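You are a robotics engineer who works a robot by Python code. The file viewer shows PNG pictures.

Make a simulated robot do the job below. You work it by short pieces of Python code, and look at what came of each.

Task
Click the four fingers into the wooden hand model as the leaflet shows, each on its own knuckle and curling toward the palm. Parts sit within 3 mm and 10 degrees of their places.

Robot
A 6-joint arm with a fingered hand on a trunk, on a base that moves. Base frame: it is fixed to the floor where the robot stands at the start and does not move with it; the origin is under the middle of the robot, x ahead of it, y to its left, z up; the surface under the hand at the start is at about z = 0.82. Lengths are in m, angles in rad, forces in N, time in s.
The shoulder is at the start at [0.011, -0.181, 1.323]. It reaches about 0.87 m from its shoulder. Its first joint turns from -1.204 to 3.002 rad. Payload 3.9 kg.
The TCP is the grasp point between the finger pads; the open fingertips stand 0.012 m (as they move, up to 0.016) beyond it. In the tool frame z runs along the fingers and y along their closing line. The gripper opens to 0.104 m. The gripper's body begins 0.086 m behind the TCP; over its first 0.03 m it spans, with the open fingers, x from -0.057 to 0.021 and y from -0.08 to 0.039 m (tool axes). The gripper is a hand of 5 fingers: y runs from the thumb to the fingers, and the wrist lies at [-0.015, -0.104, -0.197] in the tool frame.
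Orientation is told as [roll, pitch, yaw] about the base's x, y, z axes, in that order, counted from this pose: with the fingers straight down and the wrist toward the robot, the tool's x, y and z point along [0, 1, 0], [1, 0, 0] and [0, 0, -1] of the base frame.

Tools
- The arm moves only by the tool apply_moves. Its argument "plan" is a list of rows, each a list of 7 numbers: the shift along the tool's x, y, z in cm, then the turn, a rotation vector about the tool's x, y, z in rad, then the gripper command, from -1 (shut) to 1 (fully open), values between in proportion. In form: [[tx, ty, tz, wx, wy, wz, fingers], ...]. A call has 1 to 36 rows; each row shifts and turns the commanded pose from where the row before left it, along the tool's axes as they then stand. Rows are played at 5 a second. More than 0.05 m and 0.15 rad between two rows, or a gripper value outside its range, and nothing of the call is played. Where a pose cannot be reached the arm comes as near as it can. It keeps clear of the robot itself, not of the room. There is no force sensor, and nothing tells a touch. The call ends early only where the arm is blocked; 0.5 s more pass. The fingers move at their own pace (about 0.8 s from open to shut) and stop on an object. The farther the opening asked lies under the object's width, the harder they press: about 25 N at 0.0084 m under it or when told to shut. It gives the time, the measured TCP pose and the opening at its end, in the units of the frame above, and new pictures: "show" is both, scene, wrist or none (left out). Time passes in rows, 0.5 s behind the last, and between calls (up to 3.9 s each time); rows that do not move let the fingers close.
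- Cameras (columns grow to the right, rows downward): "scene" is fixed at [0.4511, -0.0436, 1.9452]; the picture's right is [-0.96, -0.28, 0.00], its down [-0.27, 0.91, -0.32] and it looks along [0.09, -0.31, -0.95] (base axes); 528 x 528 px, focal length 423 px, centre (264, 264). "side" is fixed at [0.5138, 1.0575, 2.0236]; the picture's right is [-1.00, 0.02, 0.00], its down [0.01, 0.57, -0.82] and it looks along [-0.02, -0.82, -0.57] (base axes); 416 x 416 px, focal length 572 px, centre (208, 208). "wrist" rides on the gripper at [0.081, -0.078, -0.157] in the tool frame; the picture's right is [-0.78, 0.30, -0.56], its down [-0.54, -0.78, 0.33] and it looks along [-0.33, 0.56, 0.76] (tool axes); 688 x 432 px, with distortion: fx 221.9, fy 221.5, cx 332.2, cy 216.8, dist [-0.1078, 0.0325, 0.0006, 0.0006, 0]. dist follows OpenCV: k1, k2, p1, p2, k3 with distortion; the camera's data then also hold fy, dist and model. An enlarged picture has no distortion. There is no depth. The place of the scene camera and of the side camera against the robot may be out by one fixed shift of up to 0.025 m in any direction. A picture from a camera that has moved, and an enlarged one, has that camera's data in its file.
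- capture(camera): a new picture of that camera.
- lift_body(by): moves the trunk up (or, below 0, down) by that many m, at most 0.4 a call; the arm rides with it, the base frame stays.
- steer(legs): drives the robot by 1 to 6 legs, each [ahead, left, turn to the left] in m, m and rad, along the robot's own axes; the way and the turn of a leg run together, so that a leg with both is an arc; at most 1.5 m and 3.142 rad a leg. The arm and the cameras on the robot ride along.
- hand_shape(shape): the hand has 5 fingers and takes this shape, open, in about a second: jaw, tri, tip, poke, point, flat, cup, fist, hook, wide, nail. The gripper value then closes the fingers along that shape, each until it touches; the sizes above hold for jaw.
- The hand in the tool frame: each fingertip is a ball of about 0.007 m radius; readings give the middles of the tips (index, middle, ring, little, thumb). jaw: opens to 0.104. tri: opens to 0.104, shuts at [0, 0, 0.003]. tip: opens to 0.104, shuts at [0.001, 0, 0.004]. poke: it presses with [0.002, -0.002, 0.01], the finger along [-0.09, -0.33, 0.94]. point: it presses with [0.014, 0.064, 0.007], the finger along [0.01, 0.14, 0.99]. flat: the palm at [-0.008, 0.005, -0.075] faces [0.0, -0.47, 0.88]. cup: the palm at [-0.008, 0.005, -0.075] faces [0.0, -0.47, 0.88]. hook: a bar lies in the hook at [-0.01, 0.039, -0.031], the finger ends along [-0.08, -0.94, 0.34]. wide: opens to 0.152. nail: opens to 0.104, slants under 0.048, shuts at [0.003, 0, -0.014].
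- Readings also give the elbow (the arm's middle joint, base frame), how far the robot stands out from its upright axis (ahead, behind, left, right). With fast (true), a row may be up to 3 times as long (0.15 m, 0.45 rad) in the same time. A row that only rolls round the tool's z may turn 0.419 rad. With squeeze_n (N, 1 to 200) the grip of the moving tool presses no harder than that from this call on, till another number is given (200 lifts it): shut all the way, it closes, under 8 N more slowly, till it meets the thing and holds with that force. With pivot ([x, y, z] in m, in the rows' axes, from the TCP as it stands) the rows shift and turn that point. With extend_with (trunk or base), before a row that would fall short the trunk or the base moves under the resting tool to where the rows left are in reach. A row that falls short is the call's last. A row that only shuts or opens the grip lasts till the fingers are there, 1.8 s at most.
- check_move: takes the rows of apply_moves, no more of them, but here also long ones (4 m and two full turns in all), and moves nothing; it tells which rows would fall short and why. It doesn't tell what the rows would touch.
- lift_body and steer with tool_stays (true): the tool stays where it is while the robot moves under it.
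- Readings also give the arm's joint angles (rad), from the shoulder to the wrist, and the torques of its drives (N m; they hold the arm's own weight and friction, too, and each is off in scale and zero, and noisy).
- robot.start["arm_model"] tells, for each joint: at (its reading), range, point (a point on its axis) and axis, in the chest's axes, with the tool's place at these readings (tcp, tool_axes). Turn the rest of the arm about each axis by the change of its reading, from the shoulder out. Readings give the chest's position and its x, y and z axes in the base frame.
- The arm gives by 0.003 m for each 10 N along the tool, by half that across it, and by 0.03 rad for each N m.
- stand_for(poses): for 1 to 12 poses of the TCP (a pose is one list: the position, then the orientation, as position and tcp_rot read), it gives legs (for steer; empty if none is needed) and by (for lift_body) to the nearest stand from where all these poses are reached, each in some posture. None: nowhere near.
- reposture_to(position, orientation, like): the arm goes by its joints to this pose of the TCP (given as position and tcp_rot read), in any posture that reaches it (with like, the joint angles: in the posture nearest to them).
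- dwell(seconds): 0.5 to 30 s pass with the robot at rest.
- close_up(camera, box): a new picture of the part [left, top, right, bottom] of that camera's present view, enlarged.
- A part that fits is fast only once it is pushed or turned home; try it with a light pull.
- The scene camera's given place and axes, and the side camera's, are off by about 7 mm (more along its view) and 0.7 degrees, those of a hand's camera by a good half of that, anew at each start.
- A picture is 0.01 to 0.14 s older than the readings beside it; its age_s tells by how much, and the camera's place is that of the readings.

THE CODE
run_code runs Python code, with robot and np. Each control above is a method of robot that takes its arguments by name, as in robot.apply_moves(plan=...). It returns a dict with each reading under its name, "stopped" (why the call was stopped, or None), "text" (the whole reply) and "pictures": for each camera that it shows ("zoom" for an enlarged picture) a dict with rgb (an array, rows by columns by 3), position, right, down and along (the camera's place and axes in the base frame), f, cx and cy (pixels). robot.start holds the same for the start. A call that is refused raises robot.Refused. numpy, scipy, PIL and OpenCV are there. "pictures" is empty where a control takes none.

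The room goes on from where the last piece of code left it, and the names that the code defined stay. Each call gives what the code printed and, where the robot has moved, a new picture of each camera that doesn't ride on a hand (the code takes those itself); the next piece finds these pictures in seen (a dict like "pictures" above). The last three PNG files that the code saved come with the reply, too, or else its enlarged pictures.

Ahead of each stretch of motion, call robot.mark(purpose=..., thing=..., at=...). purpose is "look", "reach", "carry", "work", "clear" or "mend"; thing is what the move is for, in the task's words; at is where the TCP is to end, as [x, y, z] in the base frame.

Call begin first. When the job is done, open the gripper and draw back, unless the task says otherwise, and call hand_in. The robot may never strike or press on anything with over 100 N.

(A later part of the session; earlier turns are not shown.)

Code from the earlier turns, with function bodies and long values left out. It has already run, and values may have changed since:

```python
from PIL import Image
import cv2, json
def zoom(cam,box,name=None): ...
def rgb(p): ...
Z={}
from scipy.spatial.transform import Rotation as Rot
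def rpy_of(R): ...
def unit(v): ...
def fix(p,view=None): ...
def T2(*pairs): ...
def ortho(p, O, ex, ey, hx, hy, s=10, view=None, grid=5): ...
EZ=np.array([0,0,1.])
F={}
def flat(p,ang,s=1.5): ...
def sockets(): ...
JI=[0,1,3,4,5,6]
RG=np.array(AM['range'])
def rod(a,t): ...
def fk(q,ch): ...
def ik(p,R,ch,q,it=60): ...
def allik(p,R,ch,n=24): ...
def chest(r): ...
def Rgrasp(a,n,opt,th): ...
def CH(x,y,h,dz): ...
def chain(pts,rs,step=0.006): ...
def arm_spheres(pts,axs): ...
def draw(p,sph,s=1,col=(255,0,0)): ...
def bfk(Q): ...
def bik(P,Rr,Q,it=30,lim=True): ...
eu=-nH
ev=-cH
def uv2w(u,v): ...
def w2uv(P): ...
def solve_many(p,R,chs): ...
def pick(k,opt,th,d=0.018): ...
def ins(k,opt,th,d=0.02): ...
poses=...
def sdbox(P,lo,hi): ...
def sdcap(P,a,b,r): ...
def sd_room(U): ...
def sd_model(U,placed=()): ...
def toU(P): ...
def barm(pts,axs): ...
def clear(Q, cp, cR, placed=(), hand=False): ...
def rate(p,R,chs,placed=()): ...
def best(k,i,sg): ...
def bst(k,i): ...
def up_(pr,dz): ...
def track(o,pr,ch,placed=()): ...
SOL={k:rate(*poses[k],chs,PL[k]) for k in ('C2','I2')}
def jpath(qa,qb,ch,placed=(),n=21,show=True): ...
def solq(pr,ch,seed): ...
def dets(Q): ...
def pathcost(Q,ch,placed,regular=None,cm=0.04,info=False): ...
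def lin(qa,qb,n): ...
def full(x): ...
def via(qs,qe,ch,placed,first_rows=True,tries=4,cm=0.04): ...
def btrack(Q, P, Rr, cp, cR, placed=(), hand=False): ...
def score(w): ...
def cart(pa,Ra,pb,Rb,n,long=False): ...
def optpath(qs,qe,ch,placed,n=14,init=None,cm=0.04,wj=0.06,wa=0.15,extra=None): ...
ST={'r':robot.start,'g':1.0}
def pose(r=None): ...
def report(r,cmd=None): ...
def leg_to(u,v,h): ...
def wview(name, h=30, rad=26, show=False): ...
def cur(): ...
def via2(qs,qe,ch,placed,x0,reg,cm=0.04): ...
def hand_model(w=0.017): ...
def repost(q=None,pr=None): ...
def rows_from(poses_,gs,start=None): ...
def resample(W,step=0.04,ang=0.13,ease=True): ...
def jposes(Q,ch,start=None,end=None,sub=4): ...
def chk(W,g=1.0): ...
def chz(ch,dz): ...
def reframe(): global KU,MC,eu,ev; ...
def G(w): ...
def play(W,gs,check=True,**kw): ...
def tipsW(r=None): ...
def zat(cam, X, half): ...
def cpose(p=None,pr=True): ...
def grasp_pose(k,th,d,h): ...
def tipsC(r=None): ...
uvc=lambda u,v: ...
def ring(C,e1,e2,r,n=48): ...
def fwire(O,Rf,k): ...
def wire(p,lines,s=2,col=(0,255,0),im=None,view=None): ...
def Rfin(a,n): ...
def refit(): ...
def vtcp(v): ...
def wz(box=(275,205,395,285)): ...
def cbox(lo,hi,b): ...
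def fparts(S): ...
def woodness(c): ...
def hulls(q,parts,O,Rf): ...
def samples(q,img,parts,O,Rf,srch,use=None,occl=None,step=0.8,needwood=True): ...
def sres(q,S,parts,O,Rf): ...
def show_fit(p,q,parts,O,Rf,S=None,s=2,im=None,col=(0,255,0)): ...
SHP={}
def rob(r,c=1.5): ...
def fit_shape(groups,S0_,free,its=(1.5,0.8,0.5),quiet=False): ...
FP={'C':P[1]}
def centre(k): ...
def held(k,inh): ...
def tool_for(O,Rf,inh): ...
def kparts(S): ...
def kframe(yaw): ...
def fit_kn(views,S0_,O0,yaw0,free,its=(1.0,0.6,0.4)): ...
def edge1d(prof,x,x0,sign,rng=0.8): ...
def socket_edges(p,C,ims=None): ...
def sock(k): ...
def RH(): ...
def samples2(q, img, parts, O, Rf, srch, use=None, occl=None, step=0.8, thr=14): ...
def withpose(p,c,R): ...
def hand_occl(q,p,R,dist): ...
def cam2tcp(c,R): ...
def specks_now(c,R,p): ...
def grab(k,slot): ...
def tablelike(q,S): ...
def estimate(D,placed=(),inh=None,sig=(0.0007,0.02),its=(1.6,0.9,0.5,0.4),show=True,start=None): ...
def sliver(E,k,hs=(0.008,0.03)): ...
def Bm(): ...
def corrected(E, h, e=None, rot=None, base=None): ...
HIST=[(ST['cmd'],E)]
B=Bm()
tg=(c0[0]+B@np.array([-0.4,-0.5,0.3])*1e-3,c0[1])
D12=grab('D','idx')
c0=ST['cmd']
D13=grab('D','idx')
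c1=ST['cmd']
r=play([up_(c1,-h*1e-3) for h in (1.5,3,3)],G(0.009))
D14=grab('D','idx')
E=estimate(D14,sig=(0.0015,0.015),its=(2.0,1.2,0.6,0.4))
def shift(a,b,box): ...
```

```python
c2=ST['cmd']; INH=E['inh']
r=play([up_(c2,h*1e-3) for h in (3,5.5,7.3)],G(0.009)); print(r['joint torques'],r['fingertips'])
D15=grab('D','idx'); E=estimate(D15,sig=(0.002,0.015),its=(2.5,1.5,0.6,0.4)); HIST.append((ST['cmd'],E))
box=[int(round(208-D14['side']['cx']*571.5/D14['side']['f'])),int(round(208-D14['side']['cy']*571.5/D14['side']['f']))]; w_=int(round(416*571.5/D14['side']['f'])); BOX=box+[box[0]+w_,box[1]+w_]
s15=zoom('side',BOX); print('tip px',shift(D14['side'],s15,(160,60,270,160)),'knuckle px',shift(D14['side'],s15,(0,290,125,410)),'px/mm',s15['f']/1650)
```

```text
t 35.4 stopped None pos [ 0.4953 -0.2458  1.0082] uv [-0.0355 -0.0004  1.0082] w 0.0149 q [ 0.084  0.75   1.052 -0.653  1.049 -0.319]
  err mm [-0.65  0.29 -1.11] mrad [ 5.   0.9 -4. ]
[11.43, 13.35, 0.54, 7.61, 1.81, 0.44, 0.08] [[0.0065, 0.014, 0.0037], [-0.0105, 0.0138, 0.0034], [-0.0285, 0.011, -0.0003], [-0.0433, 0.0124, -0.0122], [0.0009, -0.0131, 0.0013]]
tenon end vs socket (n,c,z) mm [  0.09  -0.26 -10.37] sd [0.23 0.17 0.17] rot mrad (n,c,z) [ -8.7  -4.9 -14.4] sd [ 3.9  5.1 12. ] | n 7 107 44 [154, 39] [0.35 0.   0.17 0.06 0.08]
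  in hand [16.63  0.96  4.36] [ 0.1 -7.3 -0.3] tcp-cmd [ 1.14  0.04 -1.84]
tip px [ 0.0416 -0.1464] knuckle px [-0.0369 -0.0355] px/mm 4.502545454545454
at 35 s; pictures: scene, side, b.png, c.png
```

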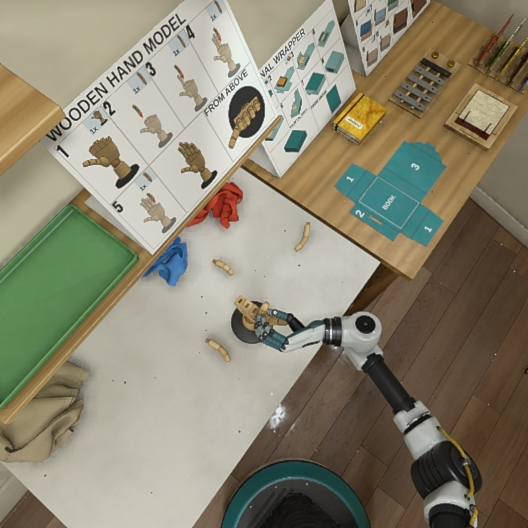

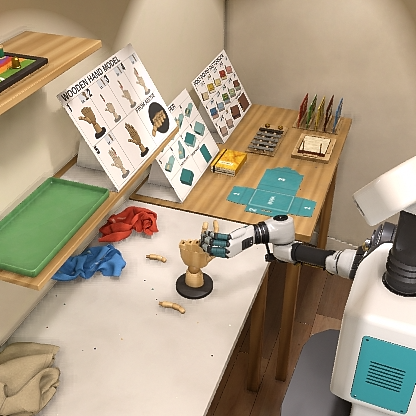

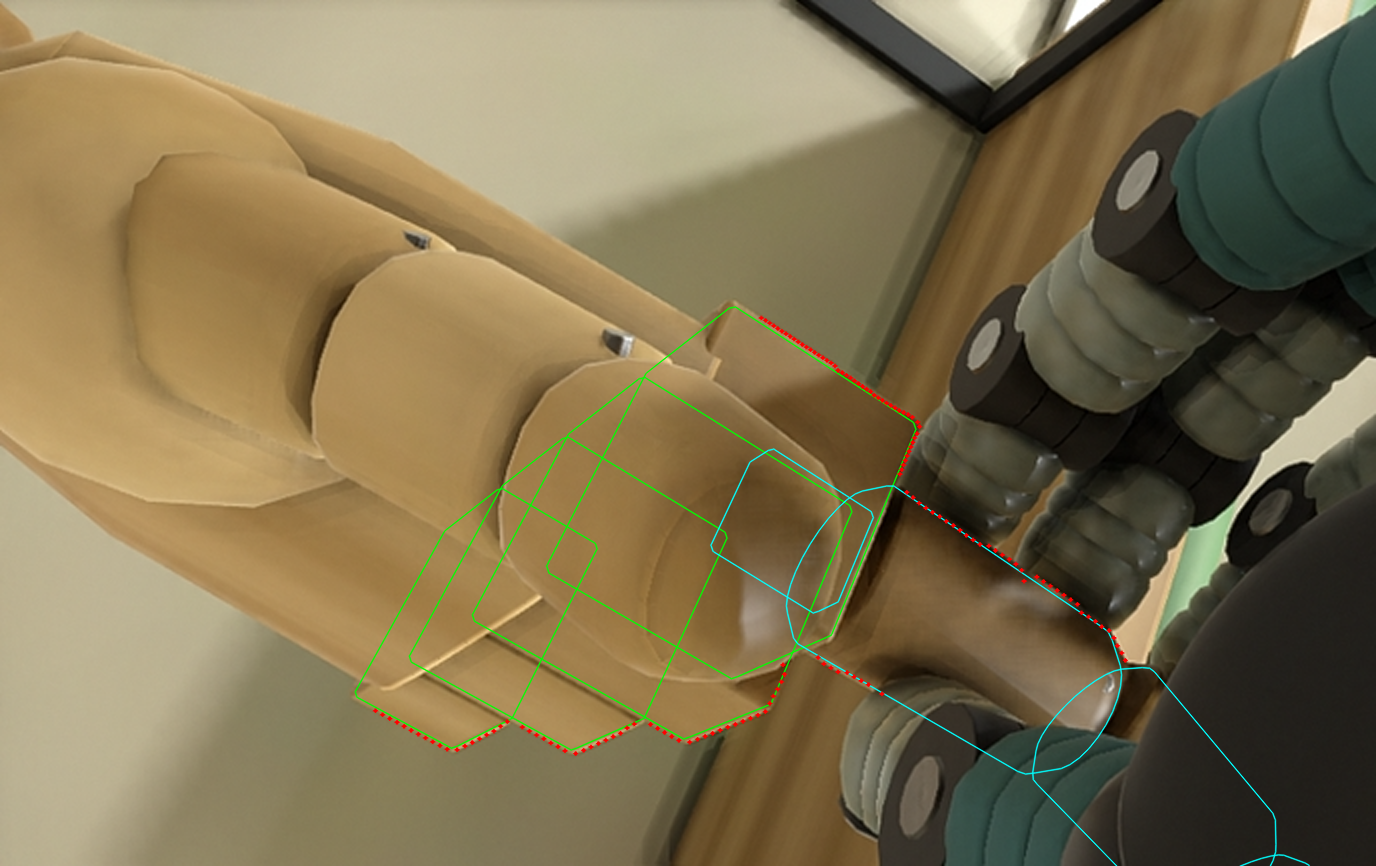

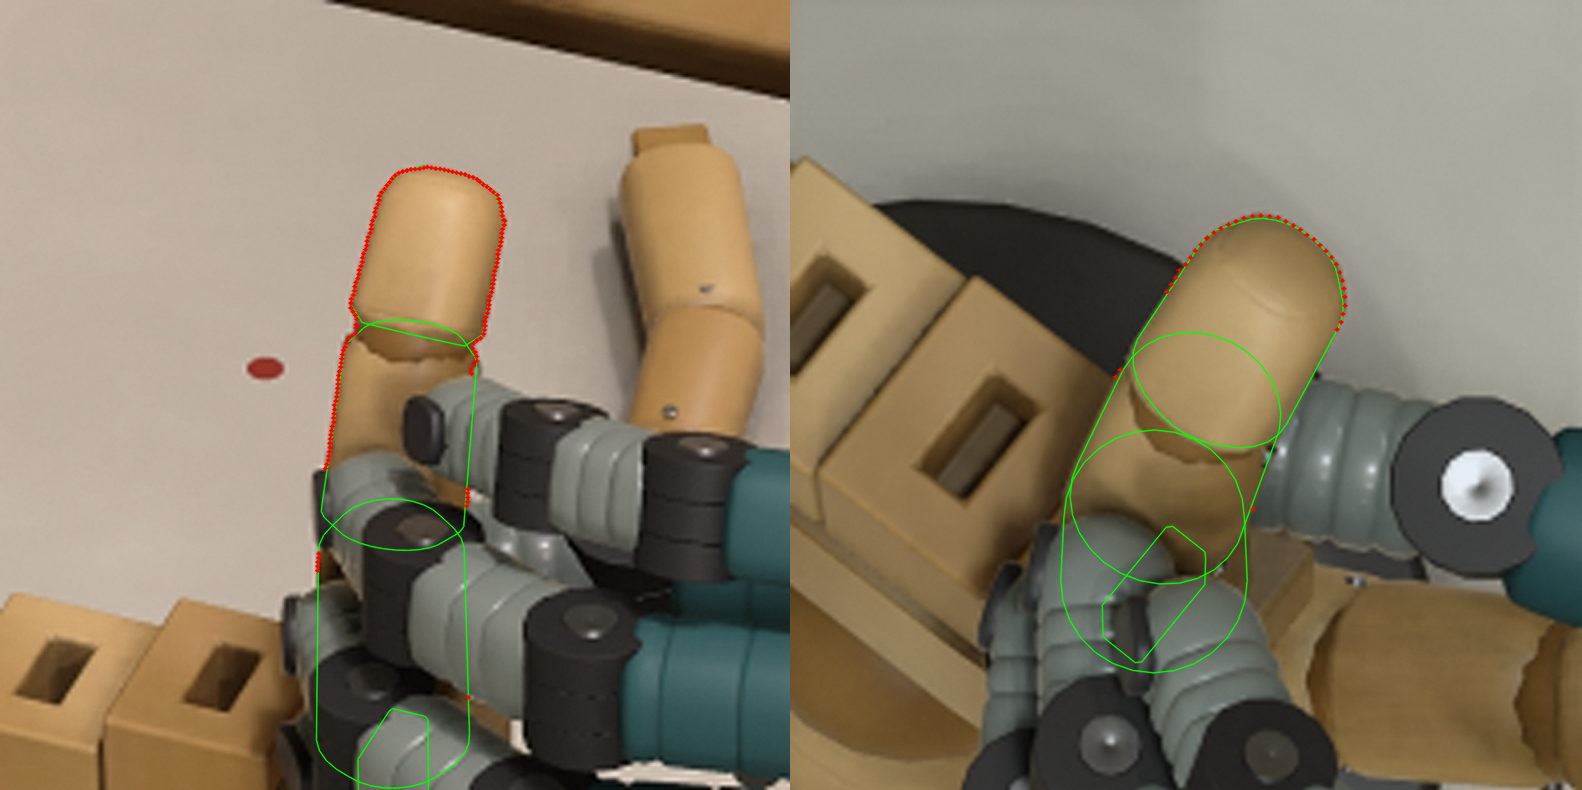

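```python
tE,RE=E['t'],E['Rt']; print(E['inh'])
HL={'scene':zat('scene',tE+RE@np.array([0,0,-0.05]),0.075),'side':zat('side',tE+RE@np.array([-0.01,0,-0.05]),0.075),'wrist':zoom('wrist',[300,165,480,320]),'E':E}
qs=fix(HL['scene']); print('scene view dir in tool',unit(tE+RE@np.array([0,0,-0.06])-qs['position'])@RE)
Image.fromarray(np.hstack([ortho(HL['scene'],tE+RE@np.array([x,0,-0.045]),-RE[:,2],-RE[:,1],65,60,s=6,grid=5) for x in (0.0,-0.04)])).save('a.png')
qw=withpose(HL['wrist'],E['c'],E['R']); _fix=fix
def fix(p,view=None): return p if p.get('fixed') else _fix(p,view)
Image.fromarray(np.hstack([ortho(qw,tE+RE@np.array([x,0,-0.045]),-RE[:,2],-RE[:,1],65,60,s=6,grid=5) for x in (0.0,0.014)])).save('b.png')
S=hand_model(0.017); S[:,:3]=tE+S[:,:3]@RE.T
Image.fromarray(np.hstack([draw(HL['scene'],S[::2],1.5)[:790],draw(HL['side'],S[::2],1.9)[:790]])).save('c.png')
```

```text
(array([0.0166, 0.001 , 0.0044]), array([[-0.9993,  0.0278,  0.0248],
       [-0.0276, -0.9996,  0.0074],
       [-0.025 , -0.0068, -0.9997]]))
scene view dir in tool [ 0.9853 -0.1438  0.0925]
at 35 s; pictures: a.png, b.png, c.png
```

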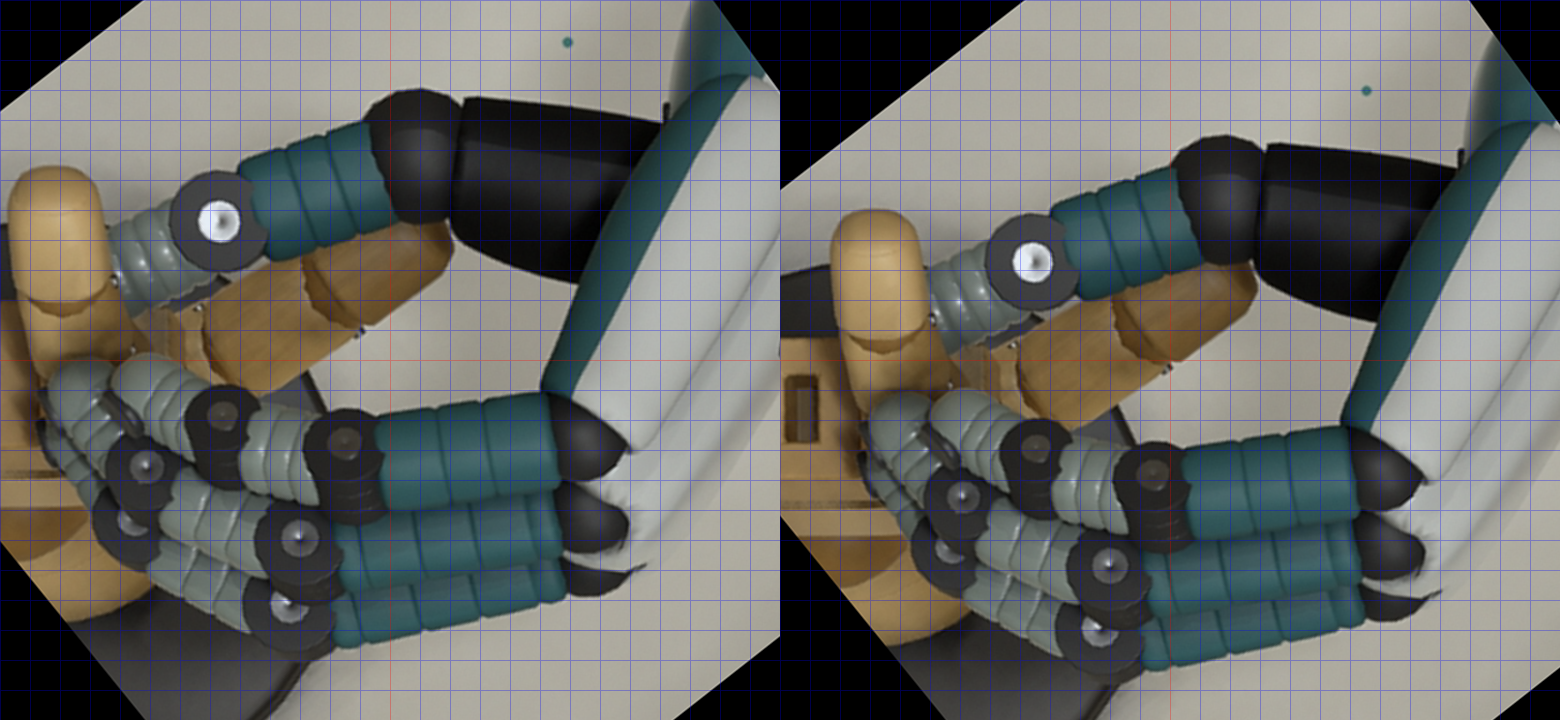

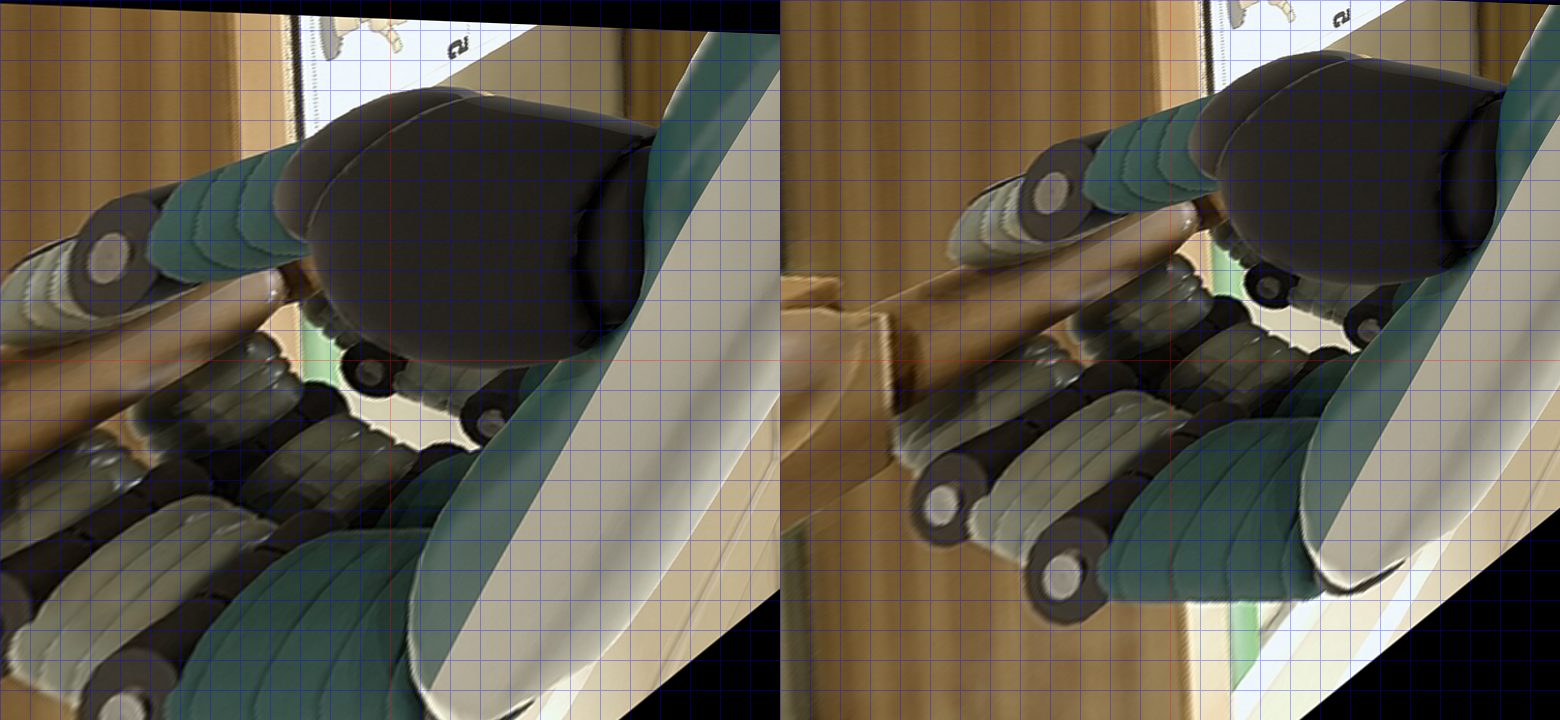

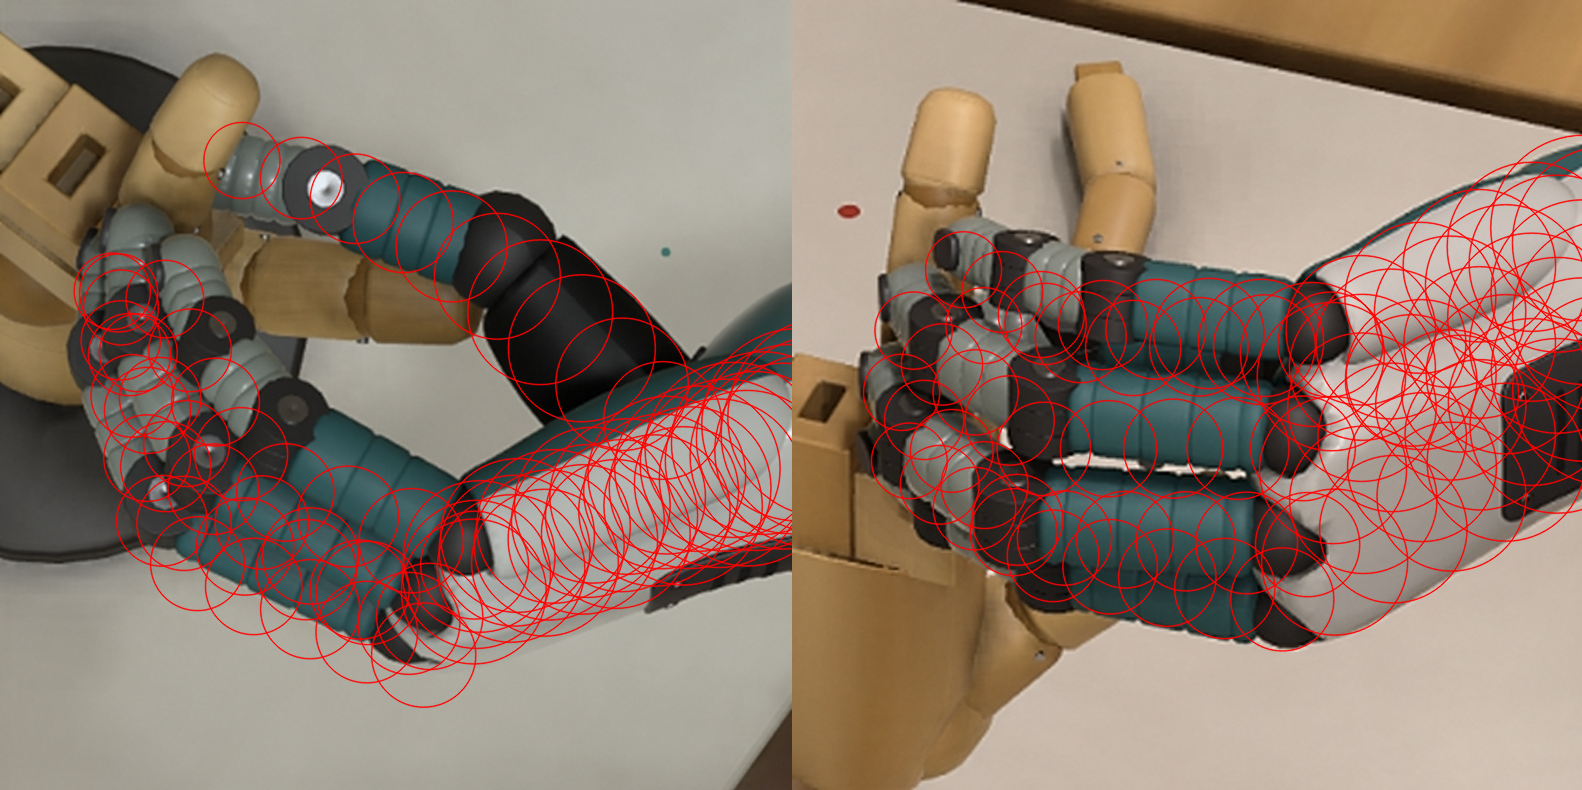

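```python
def hand_model(w=0.017):
    S=[]; d=(w-0.017)/2
    for x,dz in ((0.008,0),(-0.003,0),(-0.014,0),(-0.025,0),(-0.036,-0.001),(-0.046,-0.001)):
        S.append(chain([(x,0.020 if x>-0.03 else 0.014,-0.0805+dz-(0 if x>-0.03 else 0.003)),(x,-0.005,-0.094+dz),(x*0.8-0.003,-0.04,-0.118)],[0.0125,0.0128,0.018],0.006))
    S.append(chain([(0,-0.025,-0.093),(0,-0.0265-.1*d,-0.077),(0,-0.032-.2*d,-0.058),(0,-0.034-.28*d,-0.049),(0,-0.030-.4*d,-0.039),(0,-0.022-.62*d,-0.017),(0,-0.0135-d,0.002)],[0.0125,0.0137,0.0118,0.011,0.0088,0.0086,0.0072],0.004))
    S.append(chain([(0.008,0.031,-0.074),(0.007,0.0357+.3*d,-0.027),(0.0065,0.0242+.72*d,-0.007),(0.006,0.0145+d,0.0035)],[0.0095,0.0085,0.0075,0.007],0.004))
    S.append(chain([(-0.011,0.036,-0.080),(-0.011,0.0435+.4*d,-0.030),(-0.011,0.028+.8*d,-0.005),(-0.011,0.0145+d,0.0035)],[0.0095,0.0088,0.0075,0.007],0.004))
    S.append(chain([(-0.03,0.028,-0.081),(-0.029,0.0335+.4*d,-0.035),(-0.028,0.0225+.8*d,-0.010),(-0.028,0.011+1.4*d,0.0)],[0.0095,0.0088,0.0075,0.007],0.004))
    S.append(chain([(-0.046,0.018,-0.081),(-0.045,0.0205+.6*d,-0.041),(-0.044,0.016+1.2*d,-0.022),(-0.043,0.0118+1.5*d,-0.011)],[0.0085,0.008,0.007,0.0065],0.004))
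    S.append(chain([(0.01,-0.078,-0.162),(0.07,-0.085,-0.168)],[0.009,0.009],0.012)); S.append([[0.085,-0.085,-0.167,0.024]])
    return np.vstack(S)
for k in 'ABC':
    S_,Pk,_=fit_shape([dict(O=F[k]['O'],R=Rfin(F[k]['a'],EZ),views=[Z['sc'+k],Z['sd'+k]],flat=1)],SHP[k],[],its=(1.5,0.8,0.5),quiet=True); FP[k]=Pk[0]; F[k]=dict(O=Pk[0][0],a=unit(Pk[0][1][:,0]*[1,1,0])); print(k,F[k])
poses['A2']=grasp_pose('A',3,0.018,0.012)
XY=[(u,v,h) for u in (-0.5,-0.47,-0.44) for v in (0.0,0.06,0.12,0.18,0.24) for h in (-0.2,0,0.15,0.3,0.45,0.6)]
stands=[(u,v,h,dz) for u,v,h in XY for dz in (0,-0.06,-0.2,-0.28)]
chs=[CH(*uv2w(u,v)[:2],h,dz) for u,v,h,dz in stands]
SOL['A2']=rate(*poses['A2'],chs,('idx',)); res=[]
for i,s in enumerate(SOL['A2']):
    for o in s:
        if o['sc']<0.2: continue
        q2,s2=track(o['q'],(poses['A2'][0]+0.06*EZ-0.01*eu,poses['A2'][1]),chs[i],('idx',))
        res.append((min(o['sc'],s2+0.08),stands[i],o,s2,np.sign(dets(o['q'][None])[0][0])))
res.sort(key=lambda r:-r[0])
for r_ in res[:16]: print(r_[1],round(r_[0],2),r_[2]['q'][JI].round(2),round(r_[2]['sv'],3),np.round(r_[2]['cl'],3),round(r_[3],2),r_[4])
```

```text
A {'O': array([ 0.4541, -0.575 ,  0.8284]), 'a': array([-0.0842,  0.9965, -0.    ])}
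B {'O': array([ 0.6744, -0.393 ,  0.8285]), 'a': array([-0.99  ,  0.1411, -0.    ])}
C {'O': array([ 0.6229, -0.1761,  0.8286]), 'a': array([-0.972 ,  0.2349, -0.    ])}
(-0.5, 0.24, 0.15, -0.28) 0.14 [-0.82  1.89  0.51 -1.26  1.75 -0.92] 0.029 [0.174 0.031 0.105] 0.06 -1.0
(-0.5, 0.18, 0, -0.28) 0.14 [-0.91  2.26  1.1   2.22 -1.58  2.74] 0.052 [0.15  0.051 0.119] 0.06 1.0
(-0.47, 0.24, 0, -0.28) 0.14 [-0.79  2.09  1.11  2.02 -1.62  2.7 ] 0.043 [0.162 0.056 0.11 ] 0.06 1.0
(-0.44, 0.0, 0.15, -0.2) 0.13 [-0.68  1.95  1.44 -1.19  1.59 -0.04] 0.065 [0.17  0.024 0.159] 0.05 -1.0
(-0.47, 0.24, 0, -0.28) 0.12 [-0.9   2.04  0.66 -1.14  1.69 -0.85] 0.047 [0.166 0.03  0.12 ] 0.04 -1.0
(-0.47, 0.18, 0.15, 0) 0.12 [ 0.38  0.81  0.61  0.4  -1.77  2.58] 0.025 [0.137 0.064 0.092] 0.04 -1.0
(-0.44, 0.24, 0, -0.28) 0.08 [-0.62  1.92  0.86 -1.39  1.75 -0.74] 0.046 [0.172 0.032 0.148] -0.0 -1.0
(-0.47, 0.0, 0.15, -0.2) 0.07 [-0.81  2.07  1.31 -1.05  1.53 -0.15] 0.079 [0.164 0.023 0.159] -0.01 -1.0
(-0.47, 0.0, 0.15, -0.28) 0.06 [-0.55  2.02  1.34 -1.15  1.77 -0.13] 0.076 [0.166 0.034 0.159] -0.02 -1.0
(-0.44, 0.0, 0, -0.2) 0.05 [-0.92  2.31  1.37 -0.89  1.41 -0.17] 0.1 [0.147 0.023 0.159] -0.03 -1.0
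(-0.5, 0.0, 0.45, 0) 0.04 [-0.16  1.11  0.87 -2.06  1.76 -0.27] 0.056 [0.165 0.032 0.159] -0.04 1.0
(-0.44, 0.06, 0.3, 0) 0.04 [-0.24  1.12  1.04 -2.07  1.74 -0.27] 0.061 [0.166 0.032 0.159] -0.04 1.0
(-0.44, 0.18, -0.2, -0.28) 0.03 [-0.94  2.34  0.93 -0.95  1.61 -0.67] 0.079 [0.145 0.028 0.159] -0.05 -1.0
(-0.44, 0.24, 0.15, -0.06) 0.03 [ 0.08  1.19  0.6  -2.36  1.72 -0.8 ] 0.037 [0.171 0.031 0.133] -0.05 1.0
(-0.44, 0.0, 0, -0.28) 0.03 [-0.7   2.28  1.41 -0.95  1.61 -0.16] 0.104 [0.146 0.025 0.159] -0.05 -1.0
(-0.47, 0.18, 0, -0.28) 0.02 [-0.77  2.06  0.89 -1.17  1.71 -0.64] 0.063 [0.164 0.032 0.159] -0.06 -1.0
at 35 s; pictures: none, as the robot has not moved
```

```python
poses['A2']=grasp_pose('A',6,0.018,0.012)
XY=[(u,v,h) for u in (-0.49,-0.465,-0.44) for v in (0.0,0.06,0.12,0.18,0.24) for h in (-0.3,-0.15,0,0.15,0.3,0.45,0.6)]
stands=[(u,v,h,dz) for u,v,h in XY for dz in (0.025,0,-0.06,-0.2,-0.28)]
chs=[CH(*uv2w(u,v)[:2],h,dz) for u,v,h,dz in stands]
SOL['A2']=rate(*poses['A2'],chs,('idx',)); res=[]
for i,s in enumerate(SOL['A2']):
    for o in s:
        if o['sc']<0.2: continue
        q2,s2=track(o['q'],(poses['A2'][0]+0.025*EZ,poses['A2'][1]),chs[i],('idx',))
        res.append((min(o['sc'],s2+0.05),stands[i],o,s2,np.sign(dets(o['q'][None])[0][0]),q2))
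res.sort(key=lambda r:-r[0])
for r_ in res[:24]: print(r_[1],round(r_[0],2),r_[2]['q'][JI].round(2),round(r_[2]['sv'],3),np.round(r_[2]['cl'],3),round(r_[3],2),r_[4],r_[5][5].round(2),np.round(clear(r_[5][None],CH(*uv2w(*r_[1][:2])[:2],*r_[1][2:])[0][None],CH(*uv2w(*r_[1][:2])[:2],*r_[1][2:])[1][None],('idx',))[1],3))
```

```text
(-0.44, 0.0, 0.15, -0.2) 0.35 [-0.69  1.97  1.46 -1.21  1.57  0.02] 0.067 [0.169 0.024 0.149] 0.3 -1.0 1.66 [0.02]
(-0.49, 0.12, 0, -0.28) 0.31 [-0.83  2.19  0.99 -1.06  1.66 -0.49] 0.077 [0.155 0.032 0.149] 0.26 -1.0 1.72 [0.017]
(-0.465, 0.0, 0.45, 0.025) 0.3 [-0.3   1.09  1.01 -2.03  1.68 -0.13] 0.064 [0.164 0.027 0.149] 0.25 1.0 1.67 [0.017]
(-0.44, 0.18, 0.45, 0.025) 0.3 [-0.61  1.17  0.64 -1.76  1.38 -0.55] 0.041 [0.169 0.023 0.149] 0.25 1.0 1.33 [0.017]
(-0.49, 0.12, 0.3, 0) 0.3 [ 0.06  1.07  0.65 -2.37  1.71 -0.54] 0.047 [0.162 0.033 0.149] 0.26 1.0 1.75 [0.017]
(-0.465, 0.0, 0.45, 0) 0.3 [-0.4   1.18  1.09 -1.9   1.67 -0.08] 0.056 [0.17  0.027 0.149] 0.25 1.0 1.62 [0.017]
(-0.44, 0.18, 0.3, 0) 0.3 [-0.33  1.19  0.74 -2.02  1.55 -0.52] 0.045 [0.17  0.028 0.149] 0.25 1.0 1.53 [0.016]
(-0.49, 0.12, 0.45, 0.025) 0.3 [-0.22  1.11  0.55 -2.08  1.54 -0.53] 0.04 [0.165 0.028 0.149] 0.25 1.0 1.55 [0.016]
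(-0.465, 0.06, 0.15, -0.2) 0.3 [-0.68  1.9   1.28 -1.29  1.62 -0.17] 0.055 [0.173 0.03  0.149] 0.25 -1.0 1.72 [0.016]
(-0.44, 0.0, 0.45, 0.025) 0.29 [-0.44  1.13  1.12 -1.92  1.62 -0.05] 0.063 [0.167 0.025 0.149] 0.24 1.0 1.58 [0.016]
(-0.44, 0.18, 0.3, 0.025) 0.29 [-0.2   1.11  0.63 -2.17  1.54 -0.58] 0.046 [0.165 0.027 0.149] 0.24 1.0 1.55 [0.016]
(-0.49, 0.12, 0.3, 0.025) 0.29 [ 0.16  1.01  0.52 -2.49  1.65 -0.59] 0.04 [0.157 0.031 0.149] 0.24 1.0 1.71 [0.016]
(-0.44, 0.18, 0, -0.2) 0.29 [-0.83  1.98  1.07 -1.24  1.53 -0.46] 0.061 [0.169 0.029 0.149] 0.24 -1.0 1.61 [0.016]
(-0.49, 0.12, 0.6, 0.025) 0.29 [-0.61  1.15  0.55 -1.68  1.4  -0.53] 0.037 [0.168 0.024 0.149] 0.24 1.0 1.36 [0.016]
(-0.49, 0.0, 0.45, 0.025) 0.28 [-0.15  1.05  0.88 -2.15  1.72 -0.22] 0.062 [0.161 0.034 0.149] 0.25 1.0 1.74 [0.017]
(-0.44, 0.06, 0, -0.28) 0.28 [-0.63  2.15  1.36 -1.14  1.67 -0.2 ] 0.09 [0.157 0.033 0.149] 0.23 -1.0 1.73 [0.015]
(-0.49, 0.18, 0.15, -0.2) 0.28 [-0.81  1.85  0.87 -1.29  1.6  -0.56] 0.04 [0.176 0.029 0.149] 0.23 -1.0 1.69 [0.015]
(-0.49, 0.0, 0.15, -0.28) 0.28 [-0.64  2.11  1.28 -1.1   1.72 -0.15] 0.085 [0.16  0.029 0.149] 0.23 -1.0 1.78 [0.019]
(-0.44, 0.06, 0.3, 0.025) 0.28 [-0.18  1.05  1.   -2.2   1.73 -0.25] 0.068 [0.16  0.036 0.149] 0.24 1.0 1.74 [0.016]
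(-0.465, 0.0, 0.15, -0.2) 0.28 [-0.79  2.07  1.36 -1.1   1.52 -0.07] 0.08 [0.164 0.023 0.149] 0.23 -1.0 1.6 [0.015]
(-0.465, 0.18, 0.45, 0) 0.27 [-0.55  1.21  0.59 -1.77  1.44 -0.59] 0.035 [0.172 0.024 0.149] 0.22 1.0 1.39 [0.015]
(-0.44, 0.18, 0.15, 0) 0.27 [ 0.09  1.05  0.72 -2.46  1.71 -0.61] 0.053 [0.16  0.032 0.149] 0.22 1.0 1.75 [0.015]
(-0.49, 0.0, 0.45, 0) 0.27 [-0.24  1.12  0.96 -2.04  1.74 -0.17] 0.059 [0.166 0.03  0.149] 0.26 1.0 1.73 [0.018]
(-0.465, 0.18, 0, -0.28) 0.27 [-0.7   2.04  0.98 -1.25  1.7  -0.56] 0.065 [0.165 0.033 0.149] 0.22 -1.0 1.76 [0.015]
at 35 s; pictures: none, as the robot has not moved
```

```python
def basepath(s0,s1,n=10):
    # s=(x,y,h) world; constant twist
    x,y,h0=s0; d=rod(EZ,-h0)@np.array([s1[0]-x,s1[1]-y,0]); th=s1[2]-h0
    Vm=lambda t:np.eye(2) if abs(t)<1e-6 else np.array([[np.sin(t),-(1-np.cos(t))],[1-np.cos(t),np.sin(t)]])/t
    a=np.linalg.solve(Vm(th),d[:2]); out=[]
    for t in np.linspace(0,1,n):
        p=np.array([x,y,0])+rod(EZ,h0)@np.r_[Vm(th*t)@a*t,0]; out.append((p[0],p[1],h0+th*t))
    return out
def sw(u,v,h): return (*uv2w(u,v)[:2],h)
def stay(pr,q,bp,dz=0,placed=()):
    Q=[]; ok=True
    for b in bp:
        c=CH(*b,dz); Qn,e,sv=bik(((pr[0]-c[0])@c[1])[None],(c[1].T@pr[1])[None],q[None],12); ok&=e[0]<1e-4; q=Qn[0]; Q.append(q)
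    Q=np.array(Q); cs=[CH(*b,dz) for b in bp]; a,b_,c_=clear(Q,np.array([c[0] for c in cs]),np.array([c[1] for c in cs]),placed,True); d,sv=dets(Q)
    return Q,ok,(sv*np.sign(d)).min(),np.minimum(Q-RG[:,0],RG[:,1]-Q)[:,JI].min(),a.min(),b_.min(),c_.min()
HM=hand_model(0.036); qn,ch=cur(); s0=tuple(ST['r']['robot x, y, heading'])
SA=(-0.47,0.10,0.27); bp=basepath(s0,sw(*SA)); print(toU(np.array([[b[0],b[1],0] for b in bp]))[:,:2].T)
chA=CH(*sw(*SA),0); qA,s=solq(poses['A2'],chA,[-0.1,1.1,0.85,-2.2,1.72,-0.45]); print(qA,s,dets(qA[None]))
RI=ST['cmd'][1]; RA=poses['A2'][1]; wv=Rot.from_matrix(RA@RI.T).as_rotvec(); res=[]
for f in (0.3,0.45,0.6,0.75):
  for u in (-0.22,-0.15,-0.08):
    for v in (-0.08,-0.15,-0.22):
      for z in (0.93,1.0):
        pr=(uv2w(u,v)+z*EZ,Rot.from_rotvec(wv*f).as_matrix()@RI); q=qn
        for t in np.linspace(0.2,1,5): q,_=track(q,(ST['cmd'][0]*(1-t)+pr[0]*t,Rot.from_rotvec(wv*f*t).as_matrix()@RI),ch)
        o=stay(pr,q,bp,0,('idx',))
        if o[1]: res.append((min(o[2]*8,o[3],o[4]*12,o[5]*10,o[6]*10),f,u,v,z,np.round(o[2:],3),o[0][0][JI].round(2),o[0][-1][JI].round(2)))
res.sort(key=lambda r:-r[0])
for r_ in res[:8]: print(round(r_[0],2),*r_[1:])
```

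```text
[[-0.5457 -0.5496 -0.5503 -0.548  -0.5425 -0.5339 -0.5223 -0.5077 -0.4902 -0.47  ]
 [ 0.4537  0.4129  0.3719  0.331   0.2904  0.2503  0.211   0.1727  0.1356  0.1   ]]
[-0.0227  1.0668  0.      0.8334 -2.3139  1.7597 -0.4252] 0.24739886739760086 (array([0.0006]), array([0.0583]))
at 35 s; pictures: none, as the robot has not moved
```

```python
SA=(-0.465,0.10,0.33); bp=basepath(s0,sw(*SA),11); chA=CH(*sw(*SA),0); qA,s=solq(poses['A2'],chA,qA); print(qA,s)
for t,b in zip(np.linspace(0,1,11),bp):
    q=qn+(qA-qn)*t; T,R,_,_=fk(q,CH(*b,0)); T0,R0_,_,_=fk(q,ch); T1,_,_,_=fk(q,chA); print(round(t,1),toU(T).round(3),rpy_of(R).round(2),'at S1',toU(T0).round(3),'at SA',toU(T1).round(3),(dets(q[None])[1]*np.sign(dets(q[None])[0])).round(3))
# random search: posture at S1 that can stay
rs=np.random.RandomState(0); N=3000
Qs=qn+(qA-qn)*rs.rand(N,1)*0.8+rs.randn(N,7)*np.array([0.25,0.25,0,0.3,0.4,0.3,0.5]); t,R,_,_=bfk(Qs); P=ch[0]+t@ch[1].T; Rw=ch[1]@R
Q=Qs.copy(); worst=np.full((N,5),9.); ok=np.ones(N,bool)
for b in bp:
    c=CH(*b,0); cp=np.tile(c[0],(N,1)); cR=np.tile(c[1],(N,1,1)); Qn,e,sv=bik((P-c[0])@c[1],c[1].T@Rw,Q,5,lim=False); ok&=(e<1e-3)&(np.abs(Qn-Q).max(1)<0.6); Q=Qn
    a,b_,c_=clear(Q,cp,cR,('idx',),True); worst=np.minimum(worst,np.column_stack([np.minimum(Q-RG[:,0],RG[:,1]-Q)[:,JI].min(1),sv*np.sign(dets(Q)[0]),a,b_,c_]))
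good=ok&(worst[:,0]>0.2)&(worst[:,1]>0.03)&(worst[:,2]>0.03)&(worst[:,3]>0.04)&(worst[:,4]>0.04); print(ok.sum(),good.sum())
ang=lambda A,B_:np.linalg.norm(Rot.from_matrix(A@B_.T).as_rotvec(),axis=-1)
cost=np.linalg.norm(P-ST['cmd'][0],axis=1)+np.linalg.norm(P-poses['A2'][0],axis=1)+0.15*(ang(Rw,RI)+ang(Rw,RA))
for i in np.argsort(np.where(good,cost,9))[:6]: print(round(cost[i],2),toU(P[i]).round(3),rpy_of(Rw[i]).round(2),worst[i].round(3),Qs[i,JI].round(2),Q[i,JI].round(2))
```

```text
[-0.2206  1.1414  0.      0.8687 -2.1092  1.68   -0.366 ] 0.3271563581896566
0.0 [-0.035  0.008  1.01 ] [-1.54  0.02  1.18] at S1 [-0.036  0.003  1.009] at SA [0.213 0.121 1.01 ] [0.075]
0.1 [-0.029  0.013  0.978] [-1.44  0.17  1.36] at S1 [-0.058  0.007  0.977] at SA [0.194 0.109 0.978] [0.075]
0.2 [-0.029  0.011  0.943] [-1.32  0.29  1.55] at S1 [-0.085  0.006  0.943] at SA [0.174 0.09  0.943] [0.074]
0.3 [-0.032  0.     0.909] [-1.16  0.39  1.78] at S1 [-0.118 -0.     0.909] at SA [0.154 0.062 0.909] [0.073]
0.4 [-0.037 -0.02   0.877] [-0.98  0.45  2.02] at S1 [-0.157 -0.013  0.876] at SA [0.135 0.027 0.877] [0.071]
0.5 [-0.04  -0.051  0.849] [-0.78  0.46  2.27] at S1 [-0.2   -0.031  0.848] at SA [ 0.116 -0.016  0.849] [0.07]
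0.6 [-0.04  -0.092  0.827] [-0.57  0.43  2.52] at S1 [-0.247 -0.056  0.827] at SA [ 0.098 -0.066  0.827] [0.067]
0.7 [-0.034 -0.14   0.813] [-0.38  0.36  2.74] at S1 [-0.298 -0.085  0.813] at SA [ 0.081 -0.122  0.813] [0.065]
0.8 [-0.019 -0.194  0.809] [-0.2   0.26  2.93] at S1 [-0.35  -0.118  0.809] at SA [ 0.066 -0.182  0.809] [0.062]
0.9 [ 0.005 -0.25   0.815] [-0.04  0.14  3.1 ] at S1 [-0.402 -0.154  0.814] at SA [ 0.052 -0.244  0.815] [0.058]
1.0 [ 0.041 -0.305  0.832] [ 0.1   0.   -3.06] at S1 [-0.452 -0.191  0.831] at SA [ 0.041 -0.305  0.832] [0.054]
1115 4
1.0 [-0.085  0.13   0.928] [-1.36  0.05  1.68] [0.356 0.066 0.041 0.041 0.062] [ 0.17  0.62  0.93 -1.1   1.49 -0.26] [-0.8   0.32  2.   -0.76  0.33 -0.56]
1.14 [-0.126  0.179  0.957] [-1.15  0.8   2.37] [0.225 0.057 0.037 0.105 0.041] [ 0.12  0.74  1.37 -1.56  1.57 -0.6 ] [-0.6   0.88  2.29 -2.23  0.66  0.71]
1.29 [-0.045  0.275  0.943] [-1.64  0.58  1.93] [0.492 0.062 0.034 0.066 0.04 ] [ 0.3   0.38  1.02 -1.48  1.51 -0.73] [-0.33  0.26  1.79 -1.65  0.57 -0.31]
1.83 [-0.077  0.335  1.206] [2.77 0.81 0.91] [0.302 0.087 0.05  0.127 0.057] [ 0.51  0.29  1.25 -1.21  1.7  -1.61] [-0.    0.33  1.99 -1.51  0.78 -1.34]
1.39 [-0.367  0.046  0.689] [-0.41  0.34  2.24] [ 0.224  0.077 -0.117  0.125  0.232] [-0.33  0.75  1.08 -1.83  1.26 -0.31] [-0.93  0.1   1.74 -2.38  0.71  0.56]
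1.29 [-0.33   0.085  0.774] [-0.74  0.42  2.33] [ 0.126  0.065 -0.113  0.115  0.211] [-0.4   0.86  1.25 -1.52  1.34 -0.55] [-1.03  0.17  1.95 -2.14  0.65  0.17]
at 35 s; pictures: none, as the robot has not moved
```

```python
SA=(-0.455,0.13,0.28); bp=basepath(s0,sw(*SA),9); chA=CH(*sw(*SA),0); qA,s=solq(poses['A2'],chA,qA); print(qA,s,clear(qA[None],chA[0][None],chA[1][None],('idx',)))
def sweep(Qs,bp,placed,dz=0):
    N=len(Qs); w=np.full((N,3),9.)
    for b in bp:
        c=CH(*b,dz); w=np.minimum(w,np.column_stack(clear(Qs,np.tile(c[0],(N,1)),np.tile(c[1],(N,1,1)),placed,True)))
    return w
N=6000; Qs=qn+(qA-qn)*(0.4+0.6*rs.rand(N,1))+rs.randn(N,7)*np.array([0.2,0.25,0,0.25,0.3,0.25,0.3]); t,R,_,_=bfk(Qs)
P1=ch[0]+t@ch[1].T; R1=ch[1]@R; P2=chA[0]+t@chA[1].T; R2=chA[1]@R; d,sv=dets(Qs); w=sweep(Qs,bp,('idx',)); mg=np.minimum(Qs-RG[:,0],RG[:,1]-Qs)[:,JI].min(1)
good=(mg>0.25)&(sv*np.sign(d)>0.045)&(w[:,0]>0.04)&(w[:,1]>0.05)&(w[:,2]>0.06); print(good.sum())
cost=np.linalg.norm(P1-ST['cmd'][0],axis=1)+np.linalg.norm(P2-P1,axis=1)+np.linalg.norm(P2-poses['A2'][0],axis=1)+0.15*(ang(R1,RI)+ang(R2,RA))
for i in np.argsort(np.where(good,cost,9))[:6]: print(round(cost[i],2),toU(P1[i]).round(3),toU(P2[i]).round(3),rpy_of(R2[i]).round(2),w[i].round(3),Qs[i,JI].round(2),round(sv[i],3))
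qm=Qs[np.argmin(np.where(good,cost,9))]
```

```text
[-0.1674  1.1289  0.      0.8306 -2.1792  1.6786 -0.4369] 0.3285543287765178 (array([0.1665]), array([0.0337]), array([0.1494]))
0
1.37 [-0.338  0.015  0.681] [-0.015 -0.068  0.681] [-0.43  0.44  2.83] [ 0.128 -0.071  0.   ] [-0.27  0.74  0.97 -1.77  1.14 -0.36] 0.089
1.37 [-0.345  0.     0.756] [-0.012 -0.085  0.757] [-0.51  0.21 -2.72] [ 0.137 -0.067  0.004] [-0.    0.81  0.92 -2.17  1.77 -0.87] 0.077
1.27 [-0.181  0.177  0.892] [-0.001  0.157  0.893] [-0.91  0.51 -3.11] [ 0.124  0.032 -0.037] [ 0.07  0.7   1.35 -1.71  1.71 -0.4 ] 0.104
2.66 [-0.444 -0.49   1.372] [ 0.228 -0.523  1.373] [ 1.45  0.19 -2.93] [0.172 0.062 0.32 ] [-0.37  1.92  0.53 -2.41  1.34 -0.06] 0.021
1.39 [-0.347 -0.091  0.677] [ 0.046 -0.155  0.678] [-0.23  0.49  2.78] [ 0.135 -0.071  0.052] [-0.14  0.8   0.69 -1.84  1.1  -0.35] 0.068
2.25 [-0.782 -0.202  0.81 ] [-0.216 -0.52   0.81 ] [ 0.55 -0.42  2.77] [ 0.153 -0.014  0.216] [-0.31  0.96  0.21 -2.47  1.51 -0.36] 0.015
at 35 s; pictures: none, as the robot has not moved
```

```python
N=5000; PA=poses['A2'][0]
P2=PA+rs.uniform(-0.22,0.0,(N,1))*eu+rs.uniform(-0.08,0.15,(N,1))*ev+rs.uniform(0.05,0.2,(N,1))*EZ
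R2=Rot.from_rotvec(-wv*rs.uniform(0,0.7,(N,1))+rs.randn(N,3)*0.25).as_matrix()@RA
cp=np.tile(chA[0],(N,1)); cR=np.tile(chA[1],(N,1,1))
Qs,w2=btrack(np.tile(qA,(N,1)),*cart(np.tile(PA+0.015*EZ,(N,1)),RA,P2,R2,10),cp,cR,('idx',))
t,R,_,_=bfk(Qs); P1=ch[0]+t@ch[1].T; R1=ch[1]@R; d,sv=dets(Qs); w=sweep(Qs,bp,('idx',))
good=(w2[:,0]>0.2)&(w2[:,1]>0.04)&(w2[:,3]>0.022)&(d>0)&(w[:,0]>0.04)&(w[:,1]>0.045)&(w[:,2]>0.06); print(good.sum())
cost=np.linalg.norm(P1-ST['cmd'][0],axis=1)+np.linalg.norm(P2-P1,axis=1)+np.linalg.norm(P2-PA,axis=1)+0.15*(ang(R1,RI)+ang(R2,RA))
for i in np.argsort(np.where(good,cost,9))[:6]: print(round(cost[i],2),toU(P1[i]).round(3),toU(P2[i]).round(3),rpy_of(R2[i]).round(2),w[i].round(3),w2[i].round(3),Qs[i,JI].round(2),round(sv[i],3))
qm=Qs[np.argmin(np.where(good,cost,9))]
```

```text
0
1.55 [-0.459 -0.029  0.78 ] [-0.052 -0.289  0.96 ] [-0.33  0.5   2.3 ] [ 0.18  -0.061  0.075] [-1. -1. -1. -1. -1.] [-1.43  1.73  1.63 -1.34  0.21  0.93] 0.023
1.11 [-0.238 -0.015  0.98 ] [ 0.037 -0.259  1.008] [-0.19  0.37  2.47] [ 0.169 -0.007 -0.017] [-1. -1. -1. -1. -1.] [ 0.05  1.17  1.47 -1.71  1.78  0.78] 0.056
1.49 [-0.49  -0.187  0.936] [-0.002 -0.321  0.937] [ 0.27 -0.22  2.93] [ 0.178 -0.019  0.175] [ 0.055  0.032  0.171 -0.019  0.159] [-0.4   1.35  0.96 -1.88  1.95 -0.09] 0.032
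1.35 [-0.325  0.084  0.81 ] [-0.061 -0.235  0.973] [-0.72  0.64  2.48] [ 0.139 -0.033 -0.027] [-1. -1. -1. -1. -1.] [-0.68  1.11  1.81 -1.91  0.82  0.7 ] 0.069
1.8 [-0.601 -0.141  0.799] [ 0.001 -0.314  0.946] [-1.04  0.4   1.79] [ 0.18  -0.043  0.267] [-1. -1. -1. -1. -1.] [-1.81  1.41  1.51  0.91  0.62 -1.55] 0.002
1.51 [-0.484  0.051  0.885] [-0.09  -0.191  0.944] [-1.13  0.95  1.88] [0.153 0.029 0.116] [-1. -1. -1. -1. -1.] [-1.76  1.38  1.86 -1.72 -0.95  0.49] 0.027
at 35 s; pictures: none, as the robot has not moved
```

```python
def travel(SAx,dz,seed,s_from,q_from,placed,N=5000,pr=None,show=3):
    pr=pr or poses['A2']; c2=CH(*sw(*SAx),dz); qg,s=solq(pr,c2,seed); bp=basepath(s_from,sw(*SAx),7); c1=CH(*s_from,dz)
    d0,sv0=dets(qg[None]); print(SAx,dz,'grasp',qg[JI].round(2),round(s,2),(sv0*np.sign(d0)).round(3),np.round(clear(qg[None],c2[0][None],c2[1][None],placed),3).ravel())
    Qs=qg+(q_from-qg)*rs.rand(N,1)*0.5+rs.randn(N,7)*np.array([0.25,0.25,0,0.35,0.3,0.2,0.3]); Qs[:,2]=0; t,R,_,_=bfk(Qs)
    P1=c1[0]+t@c1[1].T; R1=c1[1]@R; P2=c2[0]+t@c2[1].T; R2=c2[1]@R; d,sv=dets(Qs); mg=np.minimum(Qs-RG[:,0],RG[:,1]-Qs)[:,JI].min(1)
    pre=(mg>0.2)&(sv*np.sign(d)*np.sign(d0)>0.035)&(P2[:,2]>0.87); idx=np.where(pre)[0]; w=np.full((N,3),-1.); w[idx]=sweep(Qs[idx],bp,placed,dz)
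    good=pre&(w[:,0]>0.035)&(w[:,1]>0.04)&(w[:,2]>0.05)
    cost=np.linalg.norm(P1-ST['cmd'][0],axis=1)+np.linalg.norm(P2-P1,axis=1)+np.linalg.norm(P2-pr[0],axis=1)+0.15*(ang(R1,RI)+ang(R2,pr[1]))
    o=np.argsort(np.where(good,cost,9))[:min(show,good.sum())]
    for i in o: print('   ',round(cost[i],2),toU(P1[i]).round(3),toU(P2[i]).round(3),rpy_of(R2[i]).round(2),w[i].round(3),Qs[i,JI].round(2),round(sv[i],3))
    return qg,(Qs[o[0]] if len(o) else None)
for SAx,dz,seed in (((-0.455,0.13,0.28),0,qA),((-0.44,0.06,0.33),0.02,qA),((-0.43,0.14,-0.15),0.02,[0.6,0.4,0.6,-0.15,-1.74,2.63]),((-0.43,0.18,-0.05),0.02,[0.45,0.6,0.65,0.05,-1.7,2.62]),((-0.42,0.12,-0.25),0.02,[0.6,0.3,0.6,-0.2,-1.74,2.63]),((-0.47,0.12,0),-0.28,[-0.8,2.15,1.1,-1.1,1.66,-0.45])):
    travel(SAx,dz,seed,s0,qn,('idx',))
```

```text
(-0.455, 0.13, 0.28) 0 grasp [-0.17  1.13  0.83 -2.18  1.68 -0.44] 0.33 [0.054] [0.166 0.034 0.149]
    1.43 [-0.131  0.178  1.045] [0.04  0.185 1.045] [ 0.16  1.1  -1.96] [0.163 0.071 0.078] [ 0.03  1.08  1.98 -1.9   1.33 -0.42] 0.06
    1.76 [-0.108  0.231  1.333] [0.023 0.241 1.333] [-1.88  1.21  2.38] [0.162 0.142 0.145] [ 0.56  1.07  1.88 -1.24  1.34 -0.15] 0.05
    1.86 [-0.06   0.093  1.415] [0.149 0.165 1.415] [-2.01  1.05  2.13] [0.162 0.076 0.152] [ 0.87  1.05  1.37 -1.2   1.56 -0.24] 0.064
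(-0.44, 0.06, 0.33) 0.02 grasp [-0.27  1.09  1.02 -2.11  1.69 -0.22] 0.32 [0.065] [0.164 0.034 0.149]
    1.28 [-0.153  0.175  1.069] [0.038 0.123 1.069] [-0.71  0.78 -3.05] [0.158 0.041 0.051] [ 0.11  1.02  1.82 -1.6   1.55  0.03] 0.064
    1.32 [-0.425 -0.021  0.875] [-0.029 -0.205  0.875] [-0.22 -0.19  2.67] [0.167 0.045 0.106] [-0.45  1.13  1.08 -1.36  1.76  0.12] 0.053
    1.32 [-0.136  0.208  1.059] [0.028 0.159 1.059] [-0.85  0.93 -3.1 ] [0.151 0.041 0.067] [ 0.05  0.94  1.86 -1.65  1.39 -0.09] 0.074
(-0.43, 0.14, -0.15) 0.02 grasp [ 0.57  0.44  0.68 -0.04 -1.81  2.6 ] 0.19 [-0.049] [0.093 0.066 0.09 ]
    1.32 [-0.316 -0.258  0.882] [-0.02  -0.485  0.882] [ 0.13  0.09 -2.99] [0.14  0.041 0.141] [ 0.29  0.84  0.85  0.34 -1.67  2.39] 0.044
    1.53 [-0.23  -0.269  0.903] [ 0.065 -0.474  0.903] [-0.18 -0.54 -1.76] [0.112 0.054 0.053] [ 0.28  0.61  0.82 -0.66 -1.24  1.66] 0.071
    1.57 [-0.265 -0.331  1.027] [ 0.049 -0.543  1.027] [ 0.72  0.02 -2.96] [0.146 0.043 0.147] [ 0.3   0.89  1.06 -0.07 -1.64  2.66] 0.059
(-0.43, 0.18, -0.05) 0.02 grasp [ 0.46  0.61  0.69  0.13 -1.77  2.59] 0.23 [-0.042] [0.114 0.066 0.085]
    1.31 [-0.279 -0.248  0.884] [ 0.071 -0.379  0.884] [ 0.5   0.01 -2.66] [0.13  0.04  0.055] [ 0.06  0.75  1.17  0.01 -1.54  2.62] 0.078
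    1.55 [-0.305 -0.254  0.886] [ 0.049 -0.394  0.886] [-0.52 -0.38 -1.02] [0.137 0.053 0.081] [-0.31  0.81  1.32 -0.41 -1.08  1.38] 0.092
    1.58 [-0.359 -0.248  0.928] [-0.003 -0.408  0.928] [-0.46 -0.71 -2.13] [0.114 0.068 0.055] [ 0.46  0.6   0.45 -0.7  -1.72  1.75] 0.037
(-0.42, 0.12, -0.25) 0.02 grasp [ 0.63  0.31  0.67 -0.17 -1.82  2.59] 0.19 [-0.052] [0.07  0.066 0.089]
    1.38 [-0.239 -0.259  0.947] [ 0.001 -0.531  0.947] [ 0.25  0.03 -2.76] [0.137 0.047 0.116] [ 0.34  0.81  1.04  0.11 -1.68  2.2 ] 0.061
    1.4 [-0.199 -0.157  0.999] [ 0.024 -0.424  0.999] [ 0.69 -0.33 -2.36] [0.113 0.093 0.056] [-0.08  0.64  1.64 -0.54 -1.56  2.31] 0.102
    1.45 [-0.183 -0.252  0.909] [ 0.056 -0.515  0.909] [ 0.69 -0.09 -2.49] [0.118 0.043 0.061] [ 0.15  0.65  1.08 -0.35 -1.2   2.49] 0.09
(-0.47, 0.12, 0) -0.28 grasp [-0.72  2.13  1.1  -1.15  1.68 -0.42] 0.33 [-0.079] [0.159 0.034 0.149]
    0.97 [-0.174 -0.077  0.985] [ 0.085 -0.214  0.985] [-0.71  0.38  2.18] [0.18  0.055 0.06 ] [ 0.04  1.74  1.12 -0.77  1.69  0.23] 0.038
    0.97 [-0.149 -0.101  0.978] [ 0.118 -0.225  0.978] [-0.25  0.66  2.81] [0.164 0.041 0.056] [-0.25  2.04  1.12 -0.85  1.56 -0.23] 0.071
    0.99 [-0.22  -0.047  0.937] [ 0.031 -0.206  0.937] [ 0.15  0.35 -3.11] [0.16  0.066 0.068] [-0.18  2.09  1.52 -1.19  1.7   0.01] 0.084
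at 35 s; pictures: none, as the robot has not moved
```

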